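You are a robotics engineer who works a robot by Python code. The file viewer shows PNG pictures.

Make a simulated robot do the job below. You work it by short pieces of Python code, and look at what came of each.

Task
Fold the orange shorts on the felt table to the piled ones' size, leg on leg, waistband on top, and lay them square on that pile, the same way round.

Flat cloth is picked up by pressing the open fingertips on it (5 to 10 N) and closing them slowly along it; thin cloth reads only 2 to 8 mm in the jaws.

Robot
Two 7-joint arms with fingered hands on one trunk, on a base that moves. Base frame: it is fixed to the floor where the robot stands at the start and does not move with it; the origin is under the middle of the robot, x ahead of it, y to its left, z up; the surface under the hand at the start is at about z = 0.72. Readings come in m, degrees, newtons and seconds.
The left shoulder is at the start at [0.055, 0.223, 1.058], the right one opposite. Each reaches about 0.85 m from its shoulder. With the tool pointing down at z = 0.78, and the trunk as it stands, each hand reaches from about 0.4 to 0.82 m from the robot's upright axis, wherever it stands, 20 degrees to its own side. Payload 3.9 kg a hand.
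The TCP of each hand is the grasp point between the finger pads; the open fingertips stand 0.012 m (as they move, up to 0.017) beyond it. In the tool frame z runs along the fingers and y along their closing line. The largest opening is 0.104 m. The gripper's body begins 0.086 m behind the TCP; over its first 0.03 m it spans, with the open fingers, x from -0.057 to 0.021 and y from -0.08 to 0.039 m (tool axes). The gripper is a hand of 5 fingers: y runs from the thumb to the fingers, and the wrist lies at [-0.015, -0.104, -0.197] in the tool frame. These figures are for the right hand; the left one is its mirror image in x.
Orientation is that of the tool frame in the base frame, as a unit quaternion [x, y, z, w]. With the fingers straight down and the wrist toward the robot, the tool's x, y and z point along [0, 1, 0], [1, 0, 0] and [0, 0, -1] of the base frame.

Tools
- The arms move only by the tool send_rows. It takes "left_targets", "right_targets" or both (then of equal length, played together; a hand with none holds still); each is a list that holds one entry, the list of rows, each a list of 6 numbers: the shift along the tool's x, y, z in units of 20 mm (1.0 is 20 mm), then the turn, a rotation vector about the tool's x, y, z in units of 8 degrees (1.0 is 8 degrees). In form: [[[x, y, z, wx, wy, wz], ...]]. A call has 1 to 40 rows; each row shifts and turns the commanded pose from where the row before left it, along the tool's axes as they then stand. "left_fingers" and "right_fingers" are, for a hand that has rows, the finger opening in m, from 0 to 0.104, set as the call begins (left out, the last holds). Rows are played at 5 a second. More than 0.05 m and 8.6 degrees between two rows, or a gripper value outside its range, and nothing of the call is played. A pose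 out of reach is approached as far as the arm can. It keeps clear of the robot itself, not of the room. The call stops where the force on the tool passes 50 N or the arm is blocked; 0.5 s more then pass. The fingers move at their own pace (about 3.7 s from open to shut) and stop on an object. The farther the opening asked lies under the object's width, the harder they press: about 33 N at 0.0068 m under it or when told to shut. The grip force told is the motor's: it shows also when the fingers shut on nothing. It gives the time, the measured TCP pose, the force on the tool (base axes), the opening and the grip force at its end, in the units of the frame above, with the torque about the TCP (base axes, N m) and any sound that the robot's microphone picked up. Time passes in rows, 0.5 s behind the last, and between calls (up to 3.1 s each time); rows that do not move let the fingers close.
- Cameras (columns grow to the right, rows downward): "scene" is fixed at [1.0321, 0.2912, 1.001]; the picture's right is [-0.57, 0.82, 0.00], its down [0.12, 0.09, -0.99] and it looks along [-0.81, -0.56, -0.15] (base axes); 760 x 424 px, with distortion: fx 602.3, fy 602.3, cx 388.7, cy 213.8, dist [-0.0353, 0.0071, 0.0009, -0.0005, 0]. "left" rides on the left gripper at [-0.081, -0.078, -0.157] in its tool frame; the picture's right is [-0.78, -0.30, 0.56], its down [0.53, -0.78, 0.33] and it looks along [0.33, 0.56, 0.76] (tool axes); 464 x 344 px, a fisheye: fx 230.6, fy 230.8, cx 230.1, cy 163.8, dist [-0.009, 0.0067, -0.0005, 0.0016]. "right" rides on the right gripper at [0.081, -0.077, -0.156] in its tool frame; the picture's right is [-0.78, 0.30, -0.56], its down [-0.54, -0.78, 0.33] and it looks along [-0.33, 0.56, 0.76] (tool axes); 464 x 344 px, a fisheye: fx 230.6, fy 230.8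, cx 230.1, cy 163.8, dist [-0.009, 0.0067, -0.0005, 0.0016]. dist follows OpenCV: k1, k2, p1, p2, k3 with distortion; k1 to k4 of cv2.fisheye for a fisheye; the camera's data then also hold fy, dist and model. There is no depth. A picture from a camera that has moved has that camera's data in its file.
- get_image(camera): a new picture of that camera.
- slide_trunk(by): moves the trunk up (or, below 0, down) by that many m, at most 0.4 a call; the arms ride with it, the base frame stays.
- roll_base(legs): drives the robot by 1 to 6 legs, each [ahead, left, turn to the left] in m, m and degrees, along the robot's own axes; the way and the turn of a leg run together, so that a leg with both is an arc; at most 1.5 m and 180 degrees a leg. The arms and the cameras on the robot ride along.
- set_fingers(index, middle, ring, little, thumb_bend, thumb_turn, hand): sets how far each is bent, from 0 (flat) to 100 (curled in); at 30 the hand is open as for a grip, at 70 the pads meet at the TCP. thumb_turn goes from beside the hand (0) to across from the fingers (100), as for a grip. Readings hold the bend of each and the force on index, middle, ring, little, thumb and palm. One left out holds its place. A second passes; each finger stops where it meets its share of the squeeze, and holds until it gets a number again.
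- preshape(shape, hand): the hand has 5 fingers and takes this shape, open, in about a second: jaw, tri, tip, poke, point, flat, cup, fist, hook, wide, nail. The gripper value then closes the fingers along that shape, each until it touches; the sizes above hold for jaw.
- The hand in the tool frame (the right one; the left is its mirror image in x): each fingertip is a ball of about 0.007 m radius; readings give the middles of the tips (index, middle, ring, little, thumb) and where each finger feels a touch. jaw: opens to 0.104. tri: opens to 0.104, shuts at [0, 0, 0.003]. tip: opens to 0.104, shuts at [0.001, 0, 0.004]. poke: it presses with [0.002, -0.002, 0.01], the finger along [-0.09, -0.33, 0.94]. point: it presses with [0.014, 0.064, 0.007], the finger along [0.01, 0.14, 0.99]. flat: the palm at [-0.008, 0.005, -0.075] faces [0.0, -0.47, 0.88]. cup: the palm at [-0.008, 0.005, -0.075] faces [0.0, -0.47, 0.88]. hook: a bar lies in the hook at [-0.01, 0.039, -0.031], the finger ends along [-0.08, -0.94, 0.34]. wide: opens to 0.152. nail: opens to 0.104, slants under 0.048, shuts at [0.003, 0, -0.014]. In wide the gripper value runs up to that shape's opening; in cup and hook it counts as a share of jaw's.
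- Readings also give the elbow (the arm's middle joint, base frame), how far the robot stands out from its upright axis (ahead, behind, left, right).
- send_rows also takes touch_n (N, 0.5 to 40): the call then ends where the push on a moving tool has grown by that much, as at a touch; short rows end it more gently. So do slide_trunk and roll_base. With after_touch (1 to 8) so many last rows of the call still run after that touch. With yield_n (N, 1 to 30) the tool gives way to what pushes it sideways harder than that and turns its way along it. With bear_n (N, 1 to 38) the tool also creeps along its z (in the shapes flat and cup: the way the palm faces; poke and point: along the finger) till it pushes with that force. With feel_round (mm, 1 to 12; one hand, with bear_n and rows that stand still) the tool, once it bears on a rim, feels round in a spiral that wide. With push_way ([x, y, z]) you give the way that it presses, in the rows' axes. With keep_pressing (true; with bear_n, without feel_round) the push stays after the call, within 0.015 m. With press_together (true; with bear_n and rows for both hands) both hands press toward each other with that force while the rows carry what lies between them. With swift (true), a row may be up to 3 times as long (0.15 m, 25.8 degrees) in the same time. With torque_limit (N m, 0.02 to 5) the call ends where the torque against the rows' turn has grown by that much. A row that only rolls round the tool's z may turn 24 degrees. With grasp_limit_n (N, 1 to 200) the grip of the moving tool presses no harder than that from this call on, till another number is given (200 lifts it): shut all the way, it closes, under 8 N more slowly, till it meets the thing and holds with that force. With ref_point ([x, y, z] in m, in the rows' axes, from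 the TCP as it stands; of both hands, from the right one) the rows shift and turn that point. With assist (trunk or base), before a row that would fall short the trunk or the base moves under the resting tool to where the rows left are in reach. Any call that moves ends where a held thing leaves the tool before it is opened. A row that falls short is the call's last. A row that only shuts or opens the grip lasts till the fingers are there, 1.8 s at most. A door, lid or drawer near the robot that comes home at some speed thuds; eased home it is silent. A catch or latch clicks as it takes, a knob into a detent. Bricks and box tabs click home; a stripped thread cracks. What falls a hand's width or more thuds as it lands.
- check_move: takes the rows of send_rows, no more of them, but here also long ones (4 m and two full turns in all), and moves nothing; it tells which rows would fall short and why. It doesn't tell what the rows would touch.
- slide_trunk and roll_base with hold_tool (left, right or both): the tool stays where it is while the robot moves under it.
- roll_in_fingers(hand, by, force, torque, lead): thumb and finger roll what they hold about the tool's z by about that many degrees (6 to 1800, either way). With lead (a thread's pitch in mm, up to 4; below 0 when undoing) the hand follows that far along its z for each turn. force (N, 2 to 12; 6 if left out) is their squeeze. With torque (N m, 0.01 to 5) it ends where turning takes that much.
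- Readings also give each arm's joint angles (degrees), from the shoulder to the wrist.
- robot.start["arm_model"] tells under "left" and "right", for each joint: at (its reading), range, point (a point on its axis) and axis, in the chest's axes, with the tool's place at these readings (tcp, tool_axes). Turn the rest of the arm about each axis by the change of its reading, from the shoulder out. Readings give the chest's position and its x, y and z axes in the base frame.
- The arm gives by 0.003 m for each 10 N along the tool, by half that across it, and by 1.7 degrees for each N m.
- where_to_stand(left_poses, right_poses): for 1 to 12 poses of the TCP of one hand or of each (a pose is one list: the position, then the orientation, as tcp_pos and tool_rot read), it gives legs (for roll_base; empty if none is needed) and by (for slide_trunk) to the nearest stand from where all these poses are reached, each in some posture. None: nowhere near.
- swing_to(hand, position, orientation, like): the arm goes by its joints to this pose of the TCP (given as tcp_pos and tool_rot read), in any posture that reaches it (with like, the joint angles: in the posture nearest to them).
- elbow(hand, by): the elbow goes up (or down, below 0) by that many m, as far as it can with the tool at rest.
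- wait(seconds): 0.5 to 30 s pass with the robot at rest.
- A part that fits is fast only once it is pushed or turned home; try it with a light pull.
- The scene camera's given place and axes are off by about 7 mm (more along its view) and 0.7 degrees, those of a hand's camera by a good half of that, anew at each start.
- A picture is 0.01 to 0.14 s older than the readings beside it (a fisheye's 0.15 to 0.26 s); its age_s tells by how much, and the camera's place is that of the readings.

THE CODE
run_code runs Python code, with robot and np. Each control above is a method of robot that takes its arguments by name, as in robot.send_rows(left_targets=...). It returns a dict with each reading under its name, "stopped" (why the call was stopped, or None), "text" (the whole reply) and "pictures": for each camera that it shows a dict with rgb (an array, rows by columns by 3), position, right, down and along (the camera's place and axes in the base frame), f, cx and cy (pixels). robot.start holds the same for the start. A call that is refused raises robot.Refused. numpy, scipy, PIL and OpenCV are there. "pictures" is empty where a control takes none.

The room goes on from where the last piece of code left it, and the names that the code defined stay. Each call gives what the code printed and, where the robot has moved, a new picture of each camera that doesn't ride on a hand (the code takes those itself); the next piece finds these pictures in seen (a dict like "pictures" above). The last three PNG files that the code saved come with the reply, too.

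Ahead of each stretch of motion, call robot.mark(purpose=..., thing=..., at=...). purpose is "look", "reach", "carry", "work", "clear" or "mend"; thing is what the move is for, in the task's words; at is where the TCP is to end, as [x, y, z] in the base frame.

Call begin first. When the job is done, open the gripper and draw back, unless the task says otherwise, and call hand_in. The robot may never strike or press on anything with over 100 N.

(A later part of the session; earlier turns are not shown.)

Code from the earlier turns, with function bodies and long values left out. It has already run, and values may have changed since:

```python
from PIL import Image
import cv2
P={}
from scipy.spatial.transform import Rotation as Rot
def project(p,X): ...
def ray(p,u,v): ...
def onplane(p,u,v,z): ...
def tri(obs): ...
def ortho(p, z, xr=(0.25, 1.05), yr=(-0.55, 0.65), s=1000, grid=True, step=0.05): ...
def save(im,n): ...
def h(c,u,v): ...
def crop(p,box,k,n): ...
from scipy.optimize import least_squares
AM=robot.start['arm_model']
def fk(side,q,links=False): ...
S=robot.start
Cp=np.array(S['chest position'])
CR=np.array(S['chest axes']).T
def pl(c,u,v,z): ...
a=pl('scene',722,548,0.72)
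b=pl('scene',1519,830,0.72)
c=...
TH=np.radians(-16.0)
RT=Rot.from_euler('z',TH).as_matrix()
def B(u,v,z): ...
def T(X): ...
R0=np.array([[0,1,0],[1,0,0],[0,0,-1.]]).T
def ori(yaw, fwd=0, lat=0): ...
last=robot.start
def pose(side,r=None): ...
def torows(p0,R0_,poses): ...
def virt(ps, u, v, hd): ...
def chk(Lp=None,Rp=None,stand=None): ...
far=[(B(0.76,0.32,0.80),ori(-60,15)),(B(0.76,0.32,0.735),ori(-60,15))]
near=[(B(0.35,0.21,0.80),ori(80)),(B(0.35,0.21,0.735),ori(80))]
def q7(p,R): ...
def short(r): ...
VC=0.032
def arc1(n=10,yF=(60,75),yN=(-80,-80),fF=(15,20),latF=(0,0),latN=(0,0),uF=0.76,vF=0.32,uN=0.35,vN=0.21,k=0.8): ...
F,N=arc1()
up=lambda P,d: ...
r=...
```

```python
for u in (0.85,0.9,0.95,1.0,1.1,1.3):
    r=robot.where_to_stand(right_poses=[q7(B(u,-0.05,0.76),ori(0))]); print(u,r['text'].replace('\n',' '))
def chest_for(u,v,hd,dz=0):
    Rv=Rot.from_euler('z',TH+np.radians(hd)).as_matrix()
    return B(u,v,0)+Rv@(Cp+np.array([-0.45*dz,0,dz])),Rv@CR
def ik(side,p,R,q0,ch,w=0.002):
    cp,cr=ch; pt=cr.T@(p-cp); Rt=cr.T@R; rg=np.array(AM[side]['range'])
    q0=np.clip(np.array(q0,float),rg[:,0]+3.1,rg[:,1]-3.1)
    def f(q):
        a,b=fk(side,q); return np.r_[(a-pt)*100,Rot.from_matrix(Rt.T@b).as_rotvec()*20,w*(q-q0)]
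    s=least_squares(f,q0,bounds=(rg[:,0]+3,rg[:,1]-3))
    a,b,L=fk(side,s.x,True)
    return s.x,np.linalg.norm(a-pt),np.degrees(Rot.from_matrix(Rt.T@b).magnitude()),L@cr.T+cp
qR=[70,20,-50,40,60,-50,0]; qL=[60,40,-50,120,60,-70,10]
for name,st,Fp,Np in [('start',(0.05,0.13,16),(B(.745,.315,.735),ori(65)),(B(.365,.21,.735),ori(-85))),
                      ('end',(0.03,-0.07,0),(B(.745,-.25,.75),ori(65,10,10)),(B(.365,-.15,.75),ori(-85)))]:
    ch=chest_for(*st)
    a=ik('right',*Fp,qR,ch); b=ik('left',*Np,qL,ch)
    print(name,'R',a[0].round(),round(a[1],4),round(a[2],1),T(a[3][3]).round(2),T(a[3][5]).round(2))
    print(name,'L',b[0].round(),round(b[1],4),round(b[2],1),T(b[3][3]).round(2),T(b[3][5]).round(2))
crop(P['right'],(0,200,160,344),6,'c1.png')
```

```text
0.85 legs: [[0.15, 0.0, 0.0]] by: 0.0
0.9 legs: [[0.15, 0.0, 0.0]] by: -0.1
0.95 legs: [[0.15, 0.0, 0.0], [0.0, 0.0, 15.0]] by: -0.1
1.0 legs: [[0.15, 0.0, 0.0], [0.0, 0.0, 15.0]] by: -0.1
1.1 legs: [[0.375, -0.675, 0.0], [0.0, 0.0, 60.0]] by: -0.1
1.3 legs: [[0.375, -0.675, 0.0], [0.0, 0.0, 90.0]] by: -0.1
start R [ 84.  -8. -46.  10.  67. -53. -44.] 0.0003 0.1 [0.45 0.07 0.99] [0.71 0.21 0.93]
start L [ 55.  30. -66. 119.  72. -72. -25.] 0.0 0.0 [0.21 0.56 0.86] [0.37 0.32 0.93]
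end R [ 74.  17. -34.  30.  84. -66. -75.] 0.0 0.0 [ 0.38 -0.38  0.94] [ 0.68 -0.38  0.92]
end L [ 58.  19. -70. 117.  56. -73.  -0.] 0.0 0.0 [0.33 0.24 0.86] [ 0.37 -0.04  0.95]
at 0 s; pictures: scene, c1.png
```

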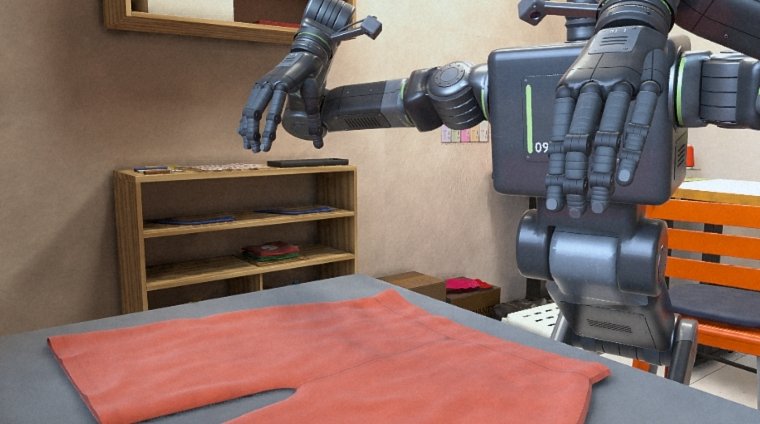

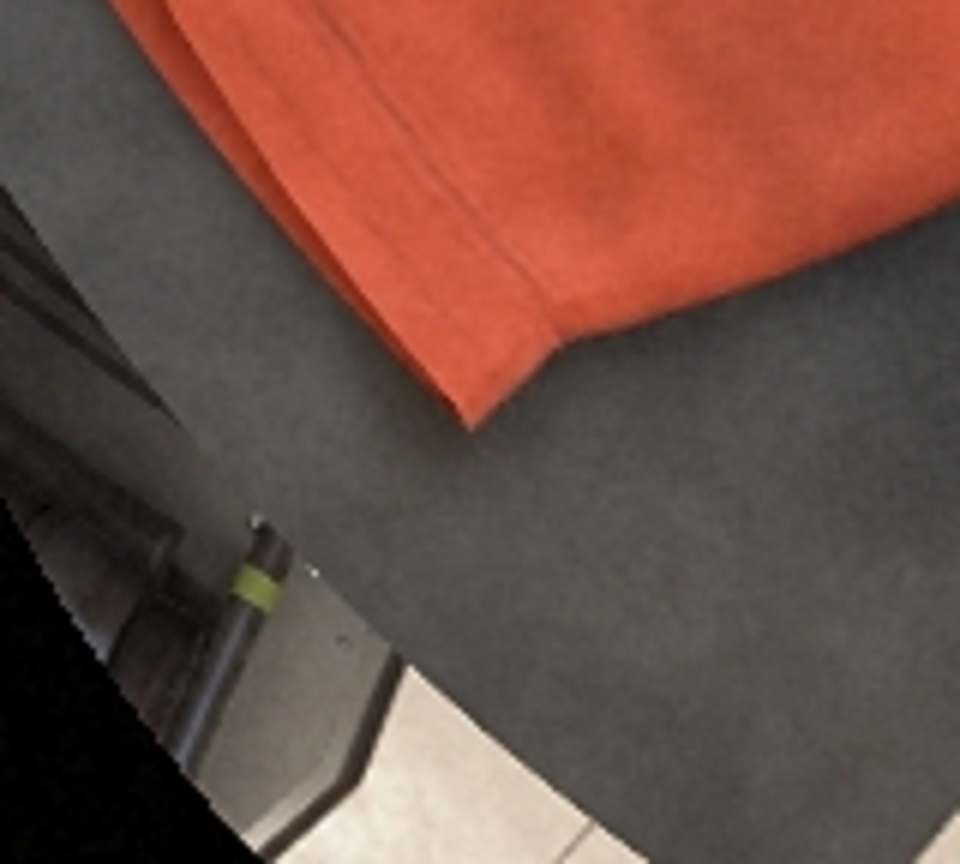

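```python
def show(r,keys=('tcp_pos','ft_force','finger_gap','grip_force','joint angles','elbow')):
    print('t',r['t'],'stopped',r['stopped'],'base',r.get('robot x, y, heading'),'chest',r.get('chest position'))
    for s in ('left','right'):
        print(s,'uvz',T(r[s+'_tcp_pos']).round(4),{k:r.get(s+'_'+k) for k in keys})
def goto_base(u,v,hd,**kw):
    global last
    x,y,h0=last['robot x, y, heading']; d=Rot.from_euler('z',-h0,degrees=True).apply(B(u,v,0)-[x,y,0])
    turn=np.degrees(TH)+hd-h0
    if abs(turn)<0.8: turn=0.0
    if turn:   # the way and the turn run together: undo the arc
        a=np.radians(turn); M=np.array([[np.sin(a),np.cos(a)-1],[1-np.cos(a),np.sin(a)]])/a
        d=np.linalg.solve(M,d[:2])
    leg=[float(d[0]),float(d[1]),float(turn)]; print('leg',np.round(leg,3))
    last=robot.roll_base(legs=[leg],**kw); return last
HIST=[]
def snap(cams=('left','right'),k=2,tag=None):
    out={}
    for c in cams:
        p=robot.get_image(camera=c)['pictures'][c]; out[c]=p
        im=Image.fromarray(p['rgb']); im.resize((im.width*k,im.height*k),Image.LANCZOS).save(f'{c}_{len(HIST)}.png')
    HIST.append(out); print('snap',len(HIST)-1); return out
HIST.append(P)
robot.mark(purpose='reach',thing='orange shorts',at=[float(x) for x in B(0.745,0.315,0.735)])
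r=goto_base(0.065,0.13,16.3); show(r)
Q=snap()
```

```text
leg [0.103 0.105 0.   ]
t 2.1 stopped None base [0.105, 0.1047, -0.1] chest [0.1178, 0.1044, 1.064]
left uvz [0.5435 0.4269 0.9497] {'tcp_pos': [0.6401, 0.2606, 0.9497], 'ft_force': [-0.1, 0.2, 0.2], 'finger_gap': 0.1037, 'grip_force': 0.2, 'joint angles': [90.3, 40.5, -62.0, 110.4, 57.3, -96.6, 59.5], 'elbow': [0.415, 0.528, 1.028]}
right uvz [ 0.5263 -0.0818  0.9762] {'tcp_pos': [0.4834, -0.2237, 0.9762], 'ft_force': [-0.2, 0.2, -0.1], 'finger_gap': 0.1037, 'grip_force': 0.0, 'joint angles': [50.0, 81.7, -9.2, 135.1, -99.4, 92.4, -134.1], 'elbow': [0.204, -0.441, 1.033]}
snap 1
at 2 s; pictures: scene, left_1.png, right_1.png
```

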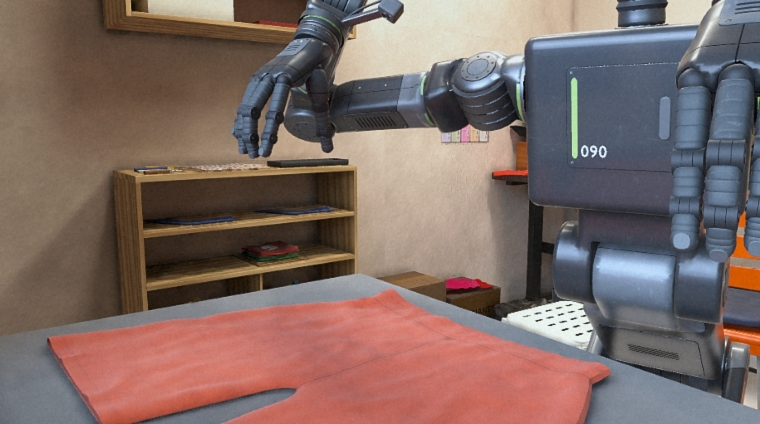

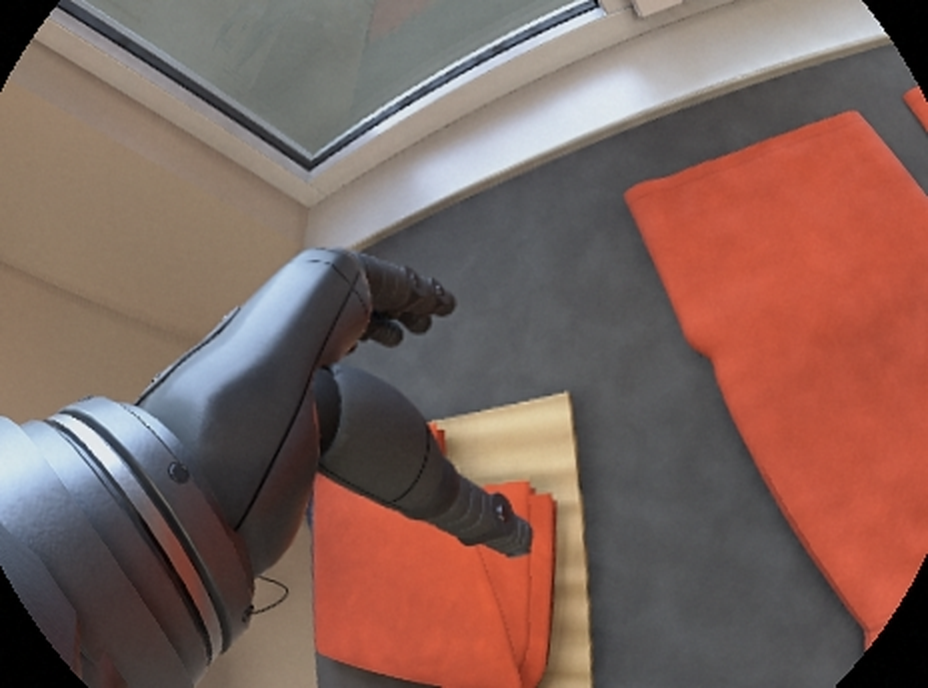

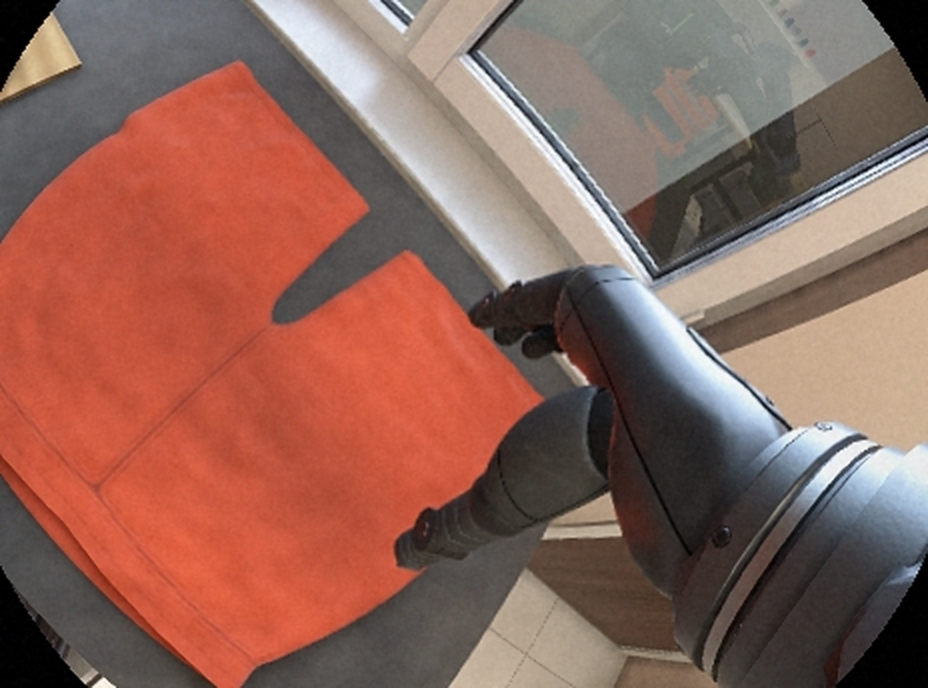

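```python
def orthoT(p,z,ur=(0.25,0.9),vr=(-0.4,0.9),s=1000,grid=True,step=0.05):
    q=dict(p)
    for k in ('position','right','down','along'): q[k]=RT.T@p[k]
    return ortho(q,z,ur,vr,s,grid,step)
crop(Q['left'],(140,180,320,344),6,'c1.png')
save(orthoT(Q['left'],0.745,(0.25,0.7),(0.35,0.9),1800),'c2.png')
save(orthoT(Q['right'],0.727,(0.25,0.9),(-0.4,0.55),1300),'c3.png')
```

```text
at 2 s; pictures: c1.png, c2.png, c3.png
```

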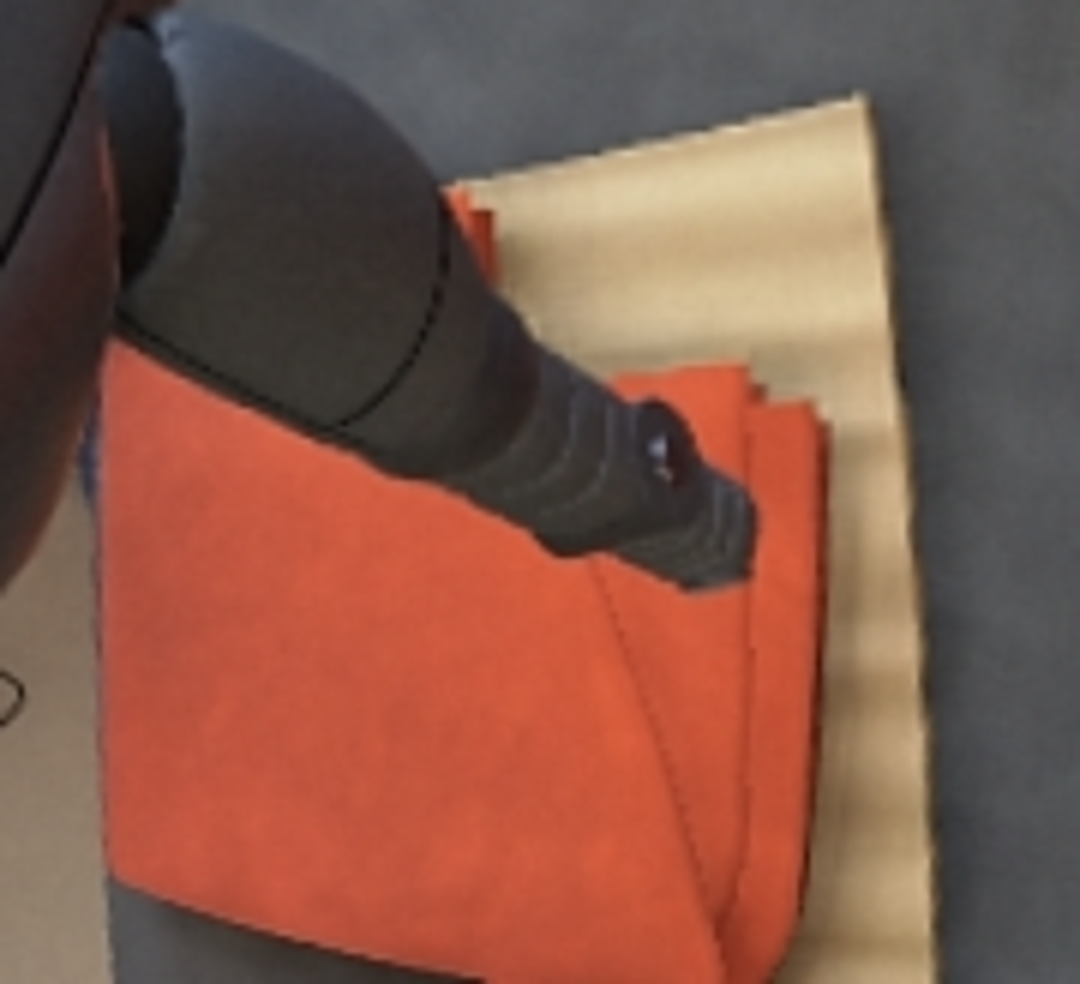

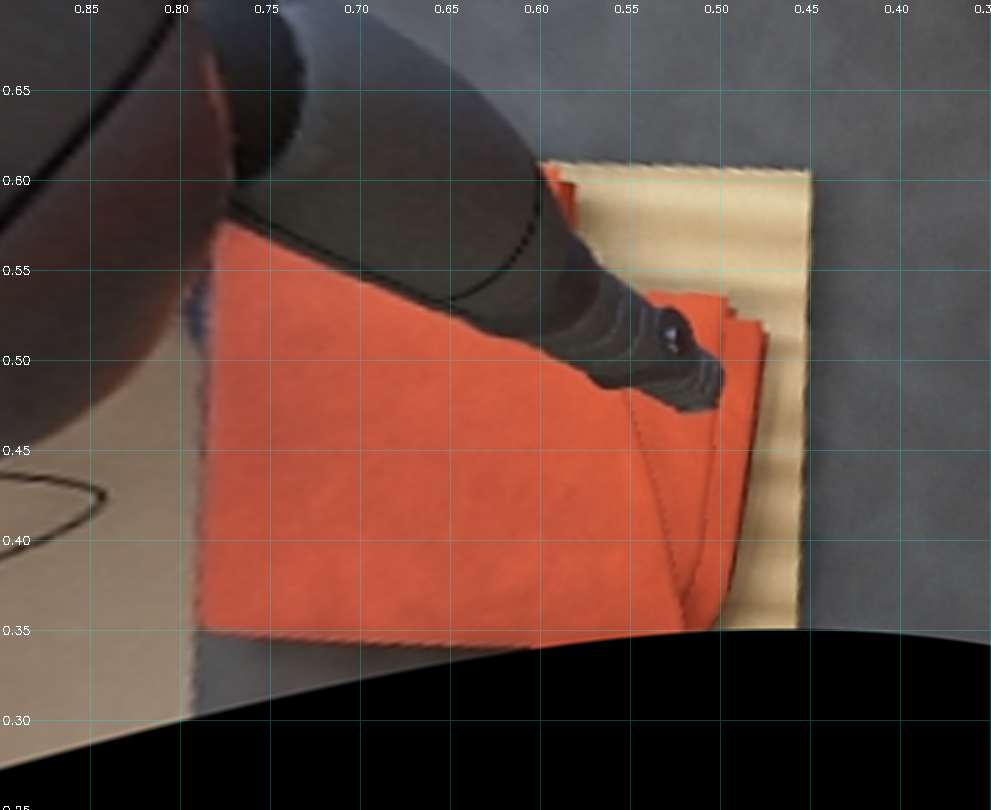

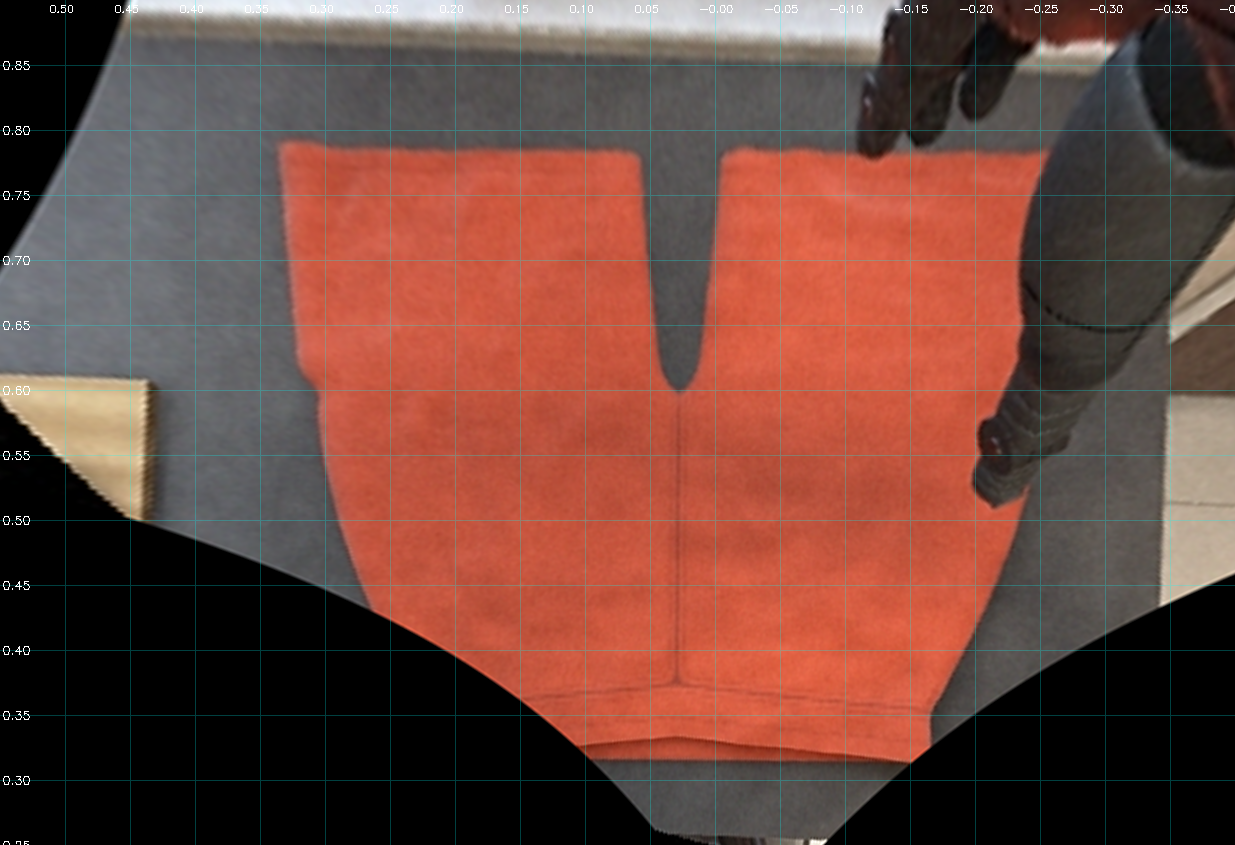

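```python
def tiles(items,k=10,w=24,n='c1.png',cols=4):
    ims=[]
    for p,u,v in items:
        u0,v0=int(round(u))-w//2,int(round(v))-w//2
        im=np.array(Image.fromarray(p['rgb']).crop((u0,v0,u0+w,v0+w)).resize((w*k,w*k),Image.BICUBIC))
        c=(int((u-u0+.5)*k),int((v-v0+.5)*k)); cv2.drawMarker(im,c,(0,255,0),cv2.MARKER_CROSS,12,1)
        cv2.putText(im,f'{u:.1f},{v:.1f}',(2,12),0,0.45,(255,255,255),1); ims.append(im)
    while len(ims)%cols: ims.append(np.zeros_like(ims[0]))
    save(np.vstack([np.hstack(ims[i:i+cols]) for i in range(0,len(ims),cols)]),n)
def subpix(p,u,v,w=4):
    g=p['rgb'].astype(np.float32); g=np.ascontiguousarray(g[...,0])
    c=cv2.cornerSubPix(g,np.array([[[u,v]]],np.float32),(w,w),(-1,-1),(3,40,0.01))[0,0]; return (p,float(c[0]),float(c[1]))
def g2(i,c,u,v): return (HIST[i][c],(u+.5)/2-.5,(v+.5)/2-.5)
feat=dict(
 board=[g2(0,'left',448,361),g2(1,'left',568,392),g2(0,'right',91,4),g2(1,'right',81,64)],
 hLo=[g2(0,'left',509,192),g2(1,'left',625,192),g2(0,'right',235,3),g2(1,'right',242,61)],
 hLi=[g2(0,'left',728,104),g2(1,'left',855,111),g2(0,'right',340,120),g2(1,'right',370,208)],
 hRi=[g2(0,'left',780,86),g2(1,'left',904,96),g2(0,'right',376,154),g2(1,'right',411,251)])
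it=[]
for k in feat:
    feat[k]=[subpix(*o) for o in feat[k]]; it+=feat[k]
    o=feat[k]
    print(k,'L',T(tri(o[:2])[0]).round(4),'R',T(tri(o[2:])[0]).round(4),'all',T(tri(o)[0]).round(4),tri(o)[1])
tiles(it)
print('window corner',T(tri([g2(0,'left',274,178),g2(1,'left',311,169)])[0]),T(tri([g2(0,'right',616,195),g2(1,'right',657,278)])[0]))
# sill's front edge: find height at which views agree
for z in (0.72,0.74,0.76,0.78,0.80,0.82):
    print(z,[T(onplane(*o,z)).round(3)[:2].tolist() for o in (g2(0,'left',560,113),g2(1,'left',640,122),g2(0,'right',400,140),g2(1,'right',400,170))])
save(np.hstack([orthoT(HIST[i]['left'],0.76,(0.28,0.65),(0.42,0.82),1800) for i in (0,1)]),'c2.png')
```

```text
board L [0.6116 0.4573 0.7239] R [0.6179 0.4706 0.6996] all [0.6173 0.4658 0.7048] [array([1.7, 1. ]), array([-0.9,  0.5]), array([ 1.2, -0.6]), array([-0.4, -0.5])]
hLo L [0.7965 0.3558 0.7229] R [0.8051 0.3483 0.7121] all [0.8145 0.3596 0.7024] [array([ 1.7, -0.2]), array([-1.1, -0.2]), array([-0.4,  0.2]), array([-0. , -0.7])]
hLi L [0.7955 0.0735 0.7199] R [0.7941 0.0622 0.711 ] all [0.8052 0.0661 0.7039] [array([1.9, 1. ]), array([-0.4,  1.5]), array([ 0.8, -0.5]), array([ 0.7, -1.6])]
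hRi L [0.7923 0.0079 0.7222] R [ 0.7948 -0.0049  0.711 ] all [ 0.8036 -0.0028  0.7054] [array([1.8, 0.8]), array([-0.6,  1.1]), array([ 0.3, -0.3]), array([ 0.9, -1.5])]
window corner [1.09018751 0.81727007 0.77353266] [ 1.03522589 -0.27908208  0.82102596]
0.72 [[0.892, 0.264], [0.887, 0.306], [0.843, -0.011], [0.87, 0.081]]
0.74 [[0.868, 0.261], [0.867, 0.308], [0.82, -0.018], [0.849, 0.076]]
0.76 [[0.844, 0.257], [0.846, 0.309], [0.797, -0.025], [0.828, 0.071]]
0.78 [[0.819, 0.254], [0.826, 0.31], [0.773, -0.032], [0.806, 0.066]]
0.8 [[0.795, 0.25], [0.805, 0.311], [0.75, -0.039], [0.785, 0.06]]
0.82 [[0.771, 0.247], [0.785, 0.312], [0.727, -0.046], [0.764, 0.055]]
at 2 s; pictures: c1.png, c2.png
```

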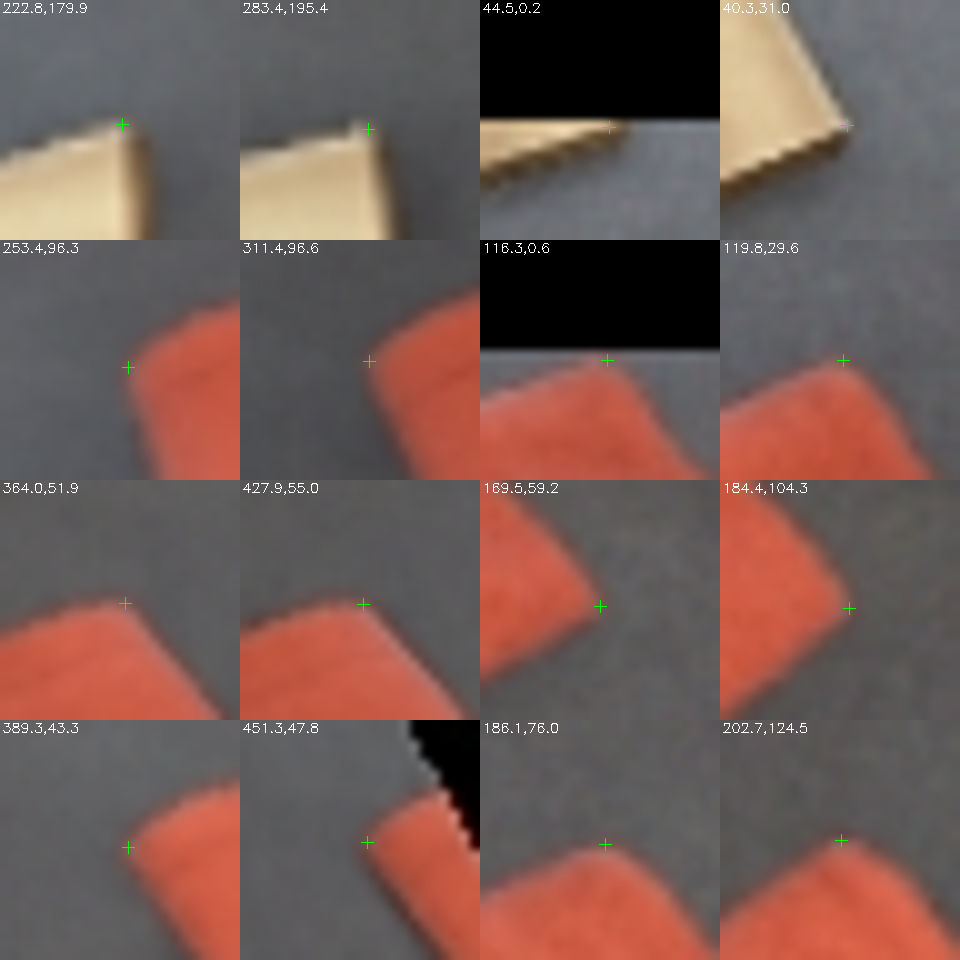

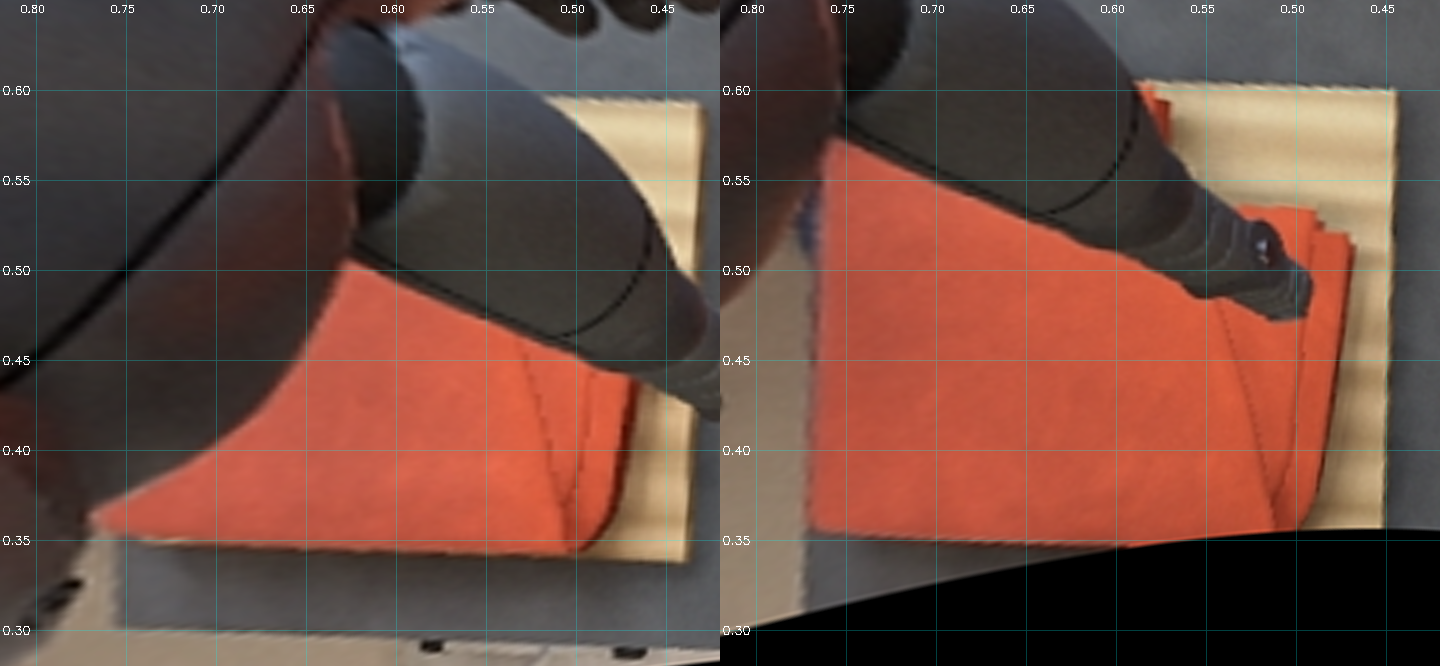

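```python
from scipy.spatial.transform import Slerp
from scipy.interpolate import CubicSpline
def path(start,way,n=None,step=0.03,ang=7.0,ease=True):
    W=[start]+list(way); ps=np.array([w[0] for w in W]); Rs=Rot.from_matrix([w[1] for w in W])
    d=np.maximum(np.linalg.norm(np.diff(ps,axis=0),axis=1)/step,np.degrees((Rs[:-1].inv()*Rs[1:]).magnitude())/ang)+1e-6
    t=np.r_[0,np.cumsum(d)]
    if n is None: n=max(1,int(np.ceil(t[-1]*(1.2 if ease else 1))))
    s=np.arange(1,n+1)/n
    if ease and n>3:
        w=np.minimum(np.minimum(np.arange(n)+1,n-np.arange(n))/2.5,1); s=np.cumsum(w)/w.sum()
    tt=np.minimum(s*t[-1],t[-1])
    Pp=CubicSpline(t,ps,bc_type='natural')(tt); RR=Slerp(t,Rs)(tt).as_matrix()
    return list(zip(Pp,RR))
def send(L=None,R=None,lf=None,rf=None,check=True,**kw):
    global last
    a={}
    if L is not None: a['left_targets']=[torows(*pose('left'),L)]
    if R is not None: a['right_targets']=[torows(*pose('right'),R)]
    if check:
        c=robot.check_move(**a)
        if 'every row is in reach' not in c['text']:
            print('NOT SENT:',short(c)); return None
    if lf is not None: a['left_fingers']=lf
    if rf is not None: a['right_fingers']=rf
    last=robot.send_rows(**a,**kw); show(last); return last
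Npre=(B(0.352,0.225,0.79),ori(-85))
Lp=path(pose('left'),[(B(0.44,0.31,0.88),ori(-40)),Npre]); print(len(Lp))
print(short(chk(Lp+[(B(0.352,0.225,0.715),ori(-85))],None)))
robot.mark(purpose='reach',thing='orange shorts, left corner of the waistband',at=[float(x) for x in B(0.352,0.225,0.725)])
r=send(L=Lp,lf=0.05)
Q=snap(('left',))
```

```text
18
every row is in reach
t 6.7 stopped None base [0.105, 0.1047, -0.1] chest [0.1177, 0.1042, 1.0638]
left uvz [0.3523 0.2259 0.7906] {'tcp_pos': [0.4009, 0.12, 0.7906], 'ft_force': [-0.2, 0.2, -0.1], 'finger_gap': 0.0498, 'grip_force': 0.1, 'joint angles': [68.5, 37.8, -72.2, 129.6, 79.7, -67.6, -15.9], 'elbow': [0.392, 0.514, 0.926]}
right uvz [ 0.5264 -0.0821  0.9759] {'tcp_pos': [0.4834, -0.224, 0.9759], 'ft_force': [-0.1, 0.2, 0.0], 'finger_gap': 0.1037, 'grip_force': 0.1, 'joint angles': [50.1, 81.6, -9.3, 135.1, -99.4, 92.5, -134.1], 'elbow': [0.205, -0.441, 1.032]}
snap 2
at 7 s; pictures: scene, left_2.png
```

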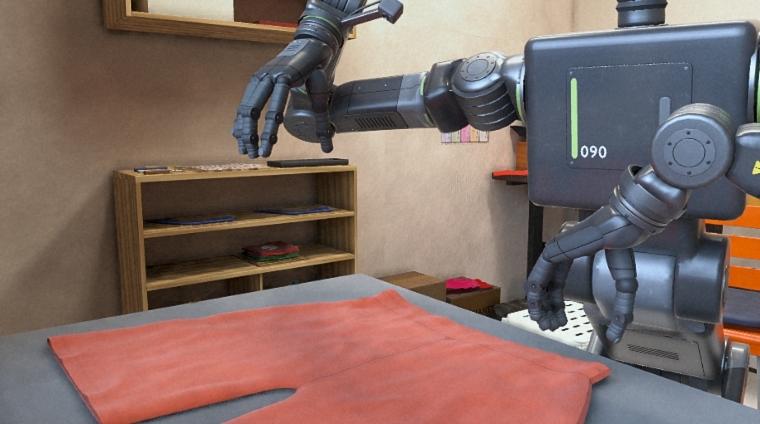

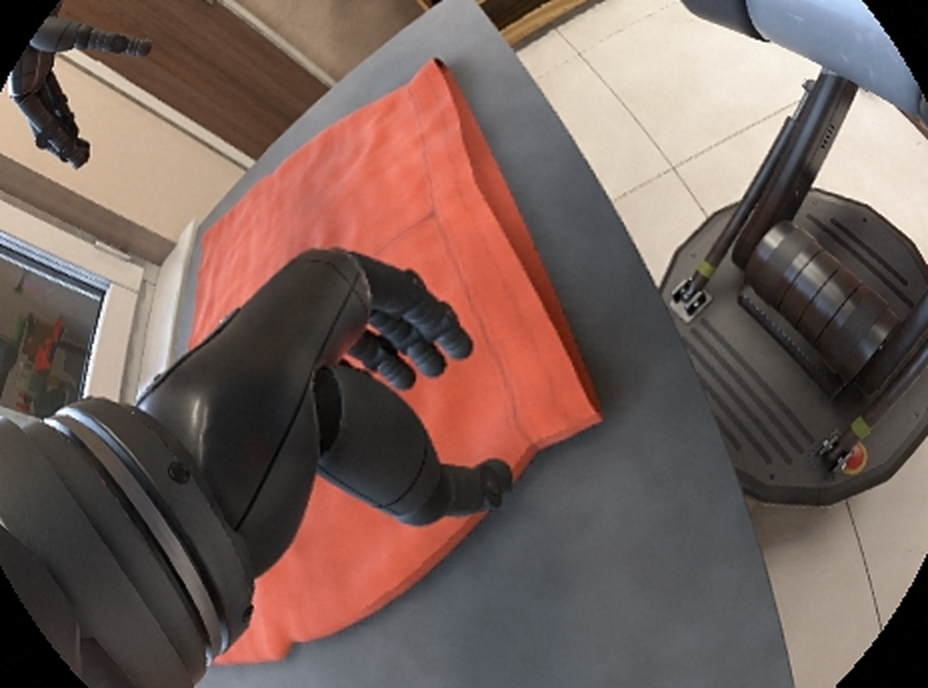

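```python
def chest_now(): return np.array(last['chest position']),np.array(last['chest axes']).T
ch=chest_now()
Fpre=(B(0.745,0.315,0.82),ori(65))
for like in ([84,0,-46,30,67,-53,-44],[85,20,-20,30,50,-60,-44],[80,10,-70,35,90,-60,-40]):
    a=ik('right',*Fpre,like,ch); print(a[0].round(),round(a[1],4),round(a[2],1),T(a[3][3]).round(2))
a=ik('right',*Fpre,[84,0,-46,30,67,-53,-44],ch); qlike=a[0]
q0=np.array(last['right_joint angles'])
for s in np.linspace(0,1,11):
    p,R,L=fk('right',q0+(qlike-q0)*s,True); print(round(s,1),T(ch[1]@p+ch[0]).round(2),'wrist',T(ch[1]@L[5]+ch[0]).round(2),'elbow',T(ch[1]@L[3]+ch[0]).round(2))
# is the flipped posture usable instead?
for yaw in (65,40,20):
    a=ik('right',Fpre[0],ori(yaw),[84,0,-46,30,-110,53,-160],ch); print(yaw,a[0].round(),round(a[1],4),round(a[2],1))
```

```text
[ 82.   3. -50.  41.  63. -66. -23.] 0.0 0.0 [0.49 0.02 0.98]
[ 78.  -2. -31.  41.  45. -72. -27.] 0.0 0.0 [0.48 0.04 0.96]
[ 89.   6. -72.  41.  83. -58. -20.] 0.0 0.0 [0.5  0.   1.01]
0.0 [ 0.52 -0.08  0.98] wrist [ 0.43 -0.12  1.17] elbow [ 0.32 -0.37  1.03]
0.1 [0.53 0.02 1.01] wrist [ 0.48 -0.13  1.17] elbow [ 0.35 -0.35  1.  ]
0.2 [0.54 0.08 1.09] wrist [ 0.53 -0.13  1.16] elbow [ 0.38 -0.32  0.98]
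0.3 [0.59 0.1  1.18] wrist [ 0.58 -0.12  1.14] elbow [ 0.4  -0.29  0.96]
0.4 [0.67 0.08 1.24] wrist [ 0.62 -0.1   1.11] elbow [ 0.43 -0.26  0.95]
0.5 [0.78 0.06 1.24] wrist [ 0.66 -0.06  1.09] elbow [ 0.45 -0.21  0.94]
0.6 [0.87 0.07 1.18] wrist [ 0.69 -0.01  1.07] elbow [ 0.47 -0.17  0.94]
0.7 [0.92 0.11 1.07] wrist [0.71 0.04 1.05] elbow [ 0.48 -0.12  0.94]
0.8 [0.92 0.18 0.96] wrist [0.72 0.1  1.04] elbow [ 0.49 -0.08  0.95]
0.9 [0.85 0.25 0.87] wrist [0.72 0.16 1.02] elbow [ 0.49 -0.03  0.96]
1.0 [0.75 0.32 0.82] wrist [0.71 0.21 1.02] elbow [0.49 0.02 0.98]
65 [ 103.   13. -109.   62.  -90.   36. -169.] 0.0168 10.2
40 [  83.    7.  -64.   53. -128.   64. -162.] 0.0 0.0
20 [  84.    4.  -66.   54. -140.   71. -137.] 0.0 0.0
at 7 s; pictures: none, as the robot has not moved
```

```python
def ori2(yaw,tilt=0,lat=0):
    # tilt: about the closing axis, fingers lean toward tool -x (for yaw +90: toward +u)
    return RT@Rot.from_euler('x',lat,degrees=True).as_matrix()@RT.T@ori(yaw)@Rot.from_euler('y',-tilt,degrees=True).as_matrix()
Fpre=(B(0.745,0.315,0.82),ori2(80,12)); print((RT.T@Fpre[1]).round(2))
a=ik('right',*Fpre,[84,0,-46,30,67,-53,-44],ch); print(a[0].round(),a[1])
b=ik('right',B(0.76,0.325,0.722),Fpre[1],a[0],ch); print(b[0].round(),b[1])
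robot.mark(purpose='reach',thing='orange shorts, outer corner of the left leg',at=[float(x) for x in B(0.755,0.325,0.725)])
try:
    last=robot.swing_to(hand='right',position=[float(x) for x in Fpre[0]],orientation=[float(x) for x in Rot.from_matrix(Fpre[1]).as_quat()],like=[float(x) for x in a[0]])
    show(last); Q=snap(('right',))
except robot.Refused as e: print('refused',e)
```

```text
[[-0.96  0.17  0.2 ]
 [ 0.17  0.98 -0.04]
 [-0.21  0.   -0.98]]
[ 81.   5. -52.  47.  63. -64. -38.] 5.63721983284934e-06
[ 79.  -5. -50.  21.  66. -52. -55.] 2.5979807738155638e-05
t 12.3 stopped None base [0.105, 0.1047, -0.1] chest [0.1193, 0.106, 1.0644]
left uvz [0.3521 0.2272 0.7905] {'tcp_pos': [0.4011, 0.1213, 0.7905], 'ft_force': [0.1, 0.0, -0.1], 'finger_gap': 0.0498, 'grip_force': 0.1, 'joint angles': [68.4, 37.8, -72.3, 129.8, 79.4, -67.6, -15.8], 'elbow': [0.392, 0.514, 0.926]}
right uvz [0.7456 0.3149 0.8194] {'tcp_pos': [0.8035, 0.0972, 0.8194], 'ft_force': [0.2, 0.0, 0.3], 'finger_gap': 0.1037, 'grip_force': 0.0, 'joint angles': [79.9, 4.8, -50.3, 48.4, 60.7, -65.4, -37.1], 'elbow': [0.47, -0.13, 0.964]}
snap 3
at 12 s; pictures: scene, right_3.png
```

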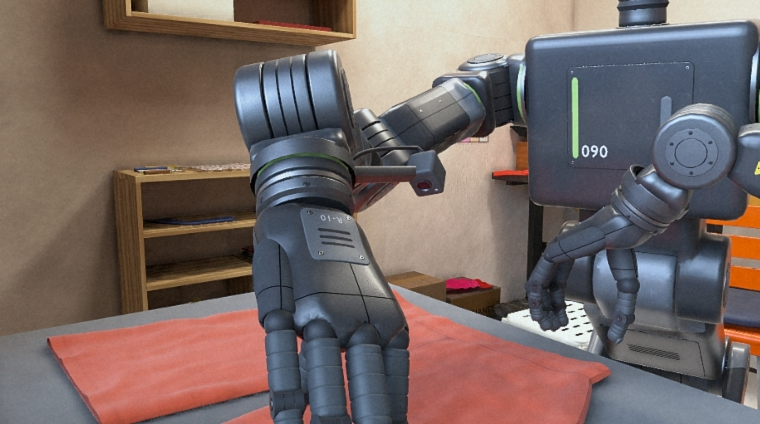

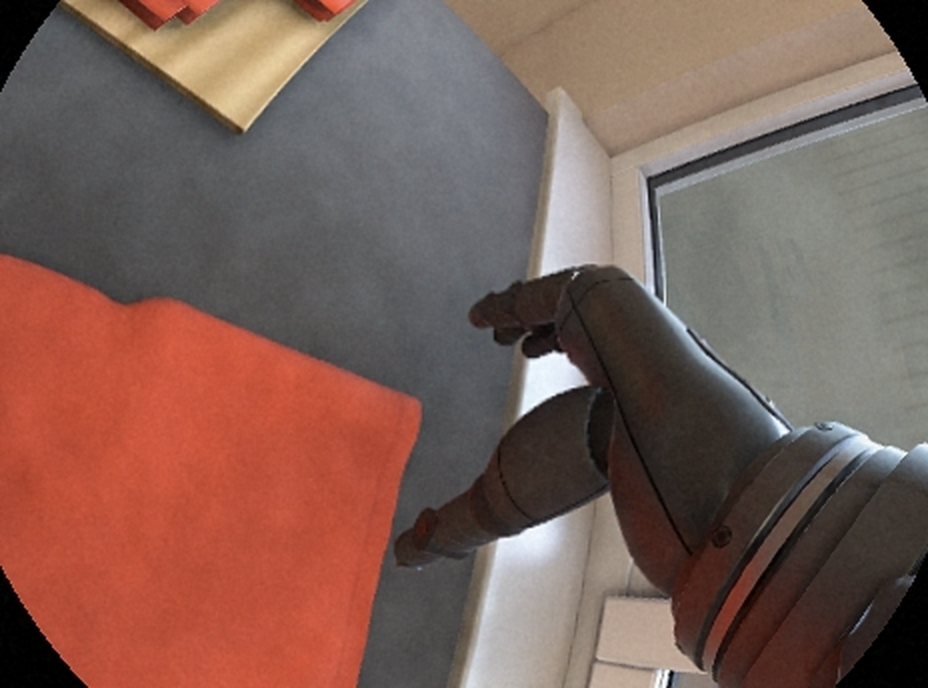

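```python
def g(i,c,u,v): return (i,c,(u+.5)/2-.5,(v+.5)/2-.5)
FE=dict(
 board=[(0,'left',222.9,180.3),(1,'left',283.3,195.4),(1,'right',40.3,31.0),g(3,'right',243,129)],
 hLo=[(0,'left',253.8,95.8),(1,'left',311.7,96.4),(1,'right',119.8,30.0),g(3,'right',421,402)],
 hLi=[(0,'left',364.0,51.9),(1,'left',427.9,55.0),(0,'right',169.5,59.2),(1,'right',184.4,104.3)],
 wc=[g(0,'right',65,322),g(1,'right',101,489),g(2,'left',437,213),g(0,'scene',895,677)],
 wL=[g(0,'left',704,632),g(2,'left',602,419),g(0,'scene',1222,742)],
 wR=[g(0,'right',158,542),g(2,'left',437,58),g(0,'scene',785,578)],
 wsL=[g(0,'left',702,585),g(2,'left',534,446),g(1,'left',866,632),g(0,'scene',1180,757)],
 cr=[g(0,'left',839,232),g(0,'right',245,193),g(1,'right',274,321),g(0,'scene',594,778)])
it=[(HIST[i][c],u,v) for k in FE for i,c,u,v in FE[k]]
tiles(it[:16],n='c1.png');tiles(it[16:],n='c2.png')
S3=snap(('scene','left','right'),k=2)
r=last
it=[]
for s in ('left','right'):
    p0,R_=pose(s); tips=np.array(r[s+'_fingertips'])@R_.T+p0
    for j in (0,1,4): it.append((S3[s],*project(S3[s],tips[j])))
p0,R_=pose('left'); tips=np.array(r['left_fingertips'])@R_.T+p0
for j in (3,4): it.append((S3['scene'],*project(S3['scene'],tips[j])))
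tiles(it,k=8,w=36,n='c3.png')
import os
for f in os.listdir('.'):
    if f.endswith('_4.png'): os.remove(f)
```

```text
snap 4
at 12 s; pictures: c1.png, c2.png, c3.png
```

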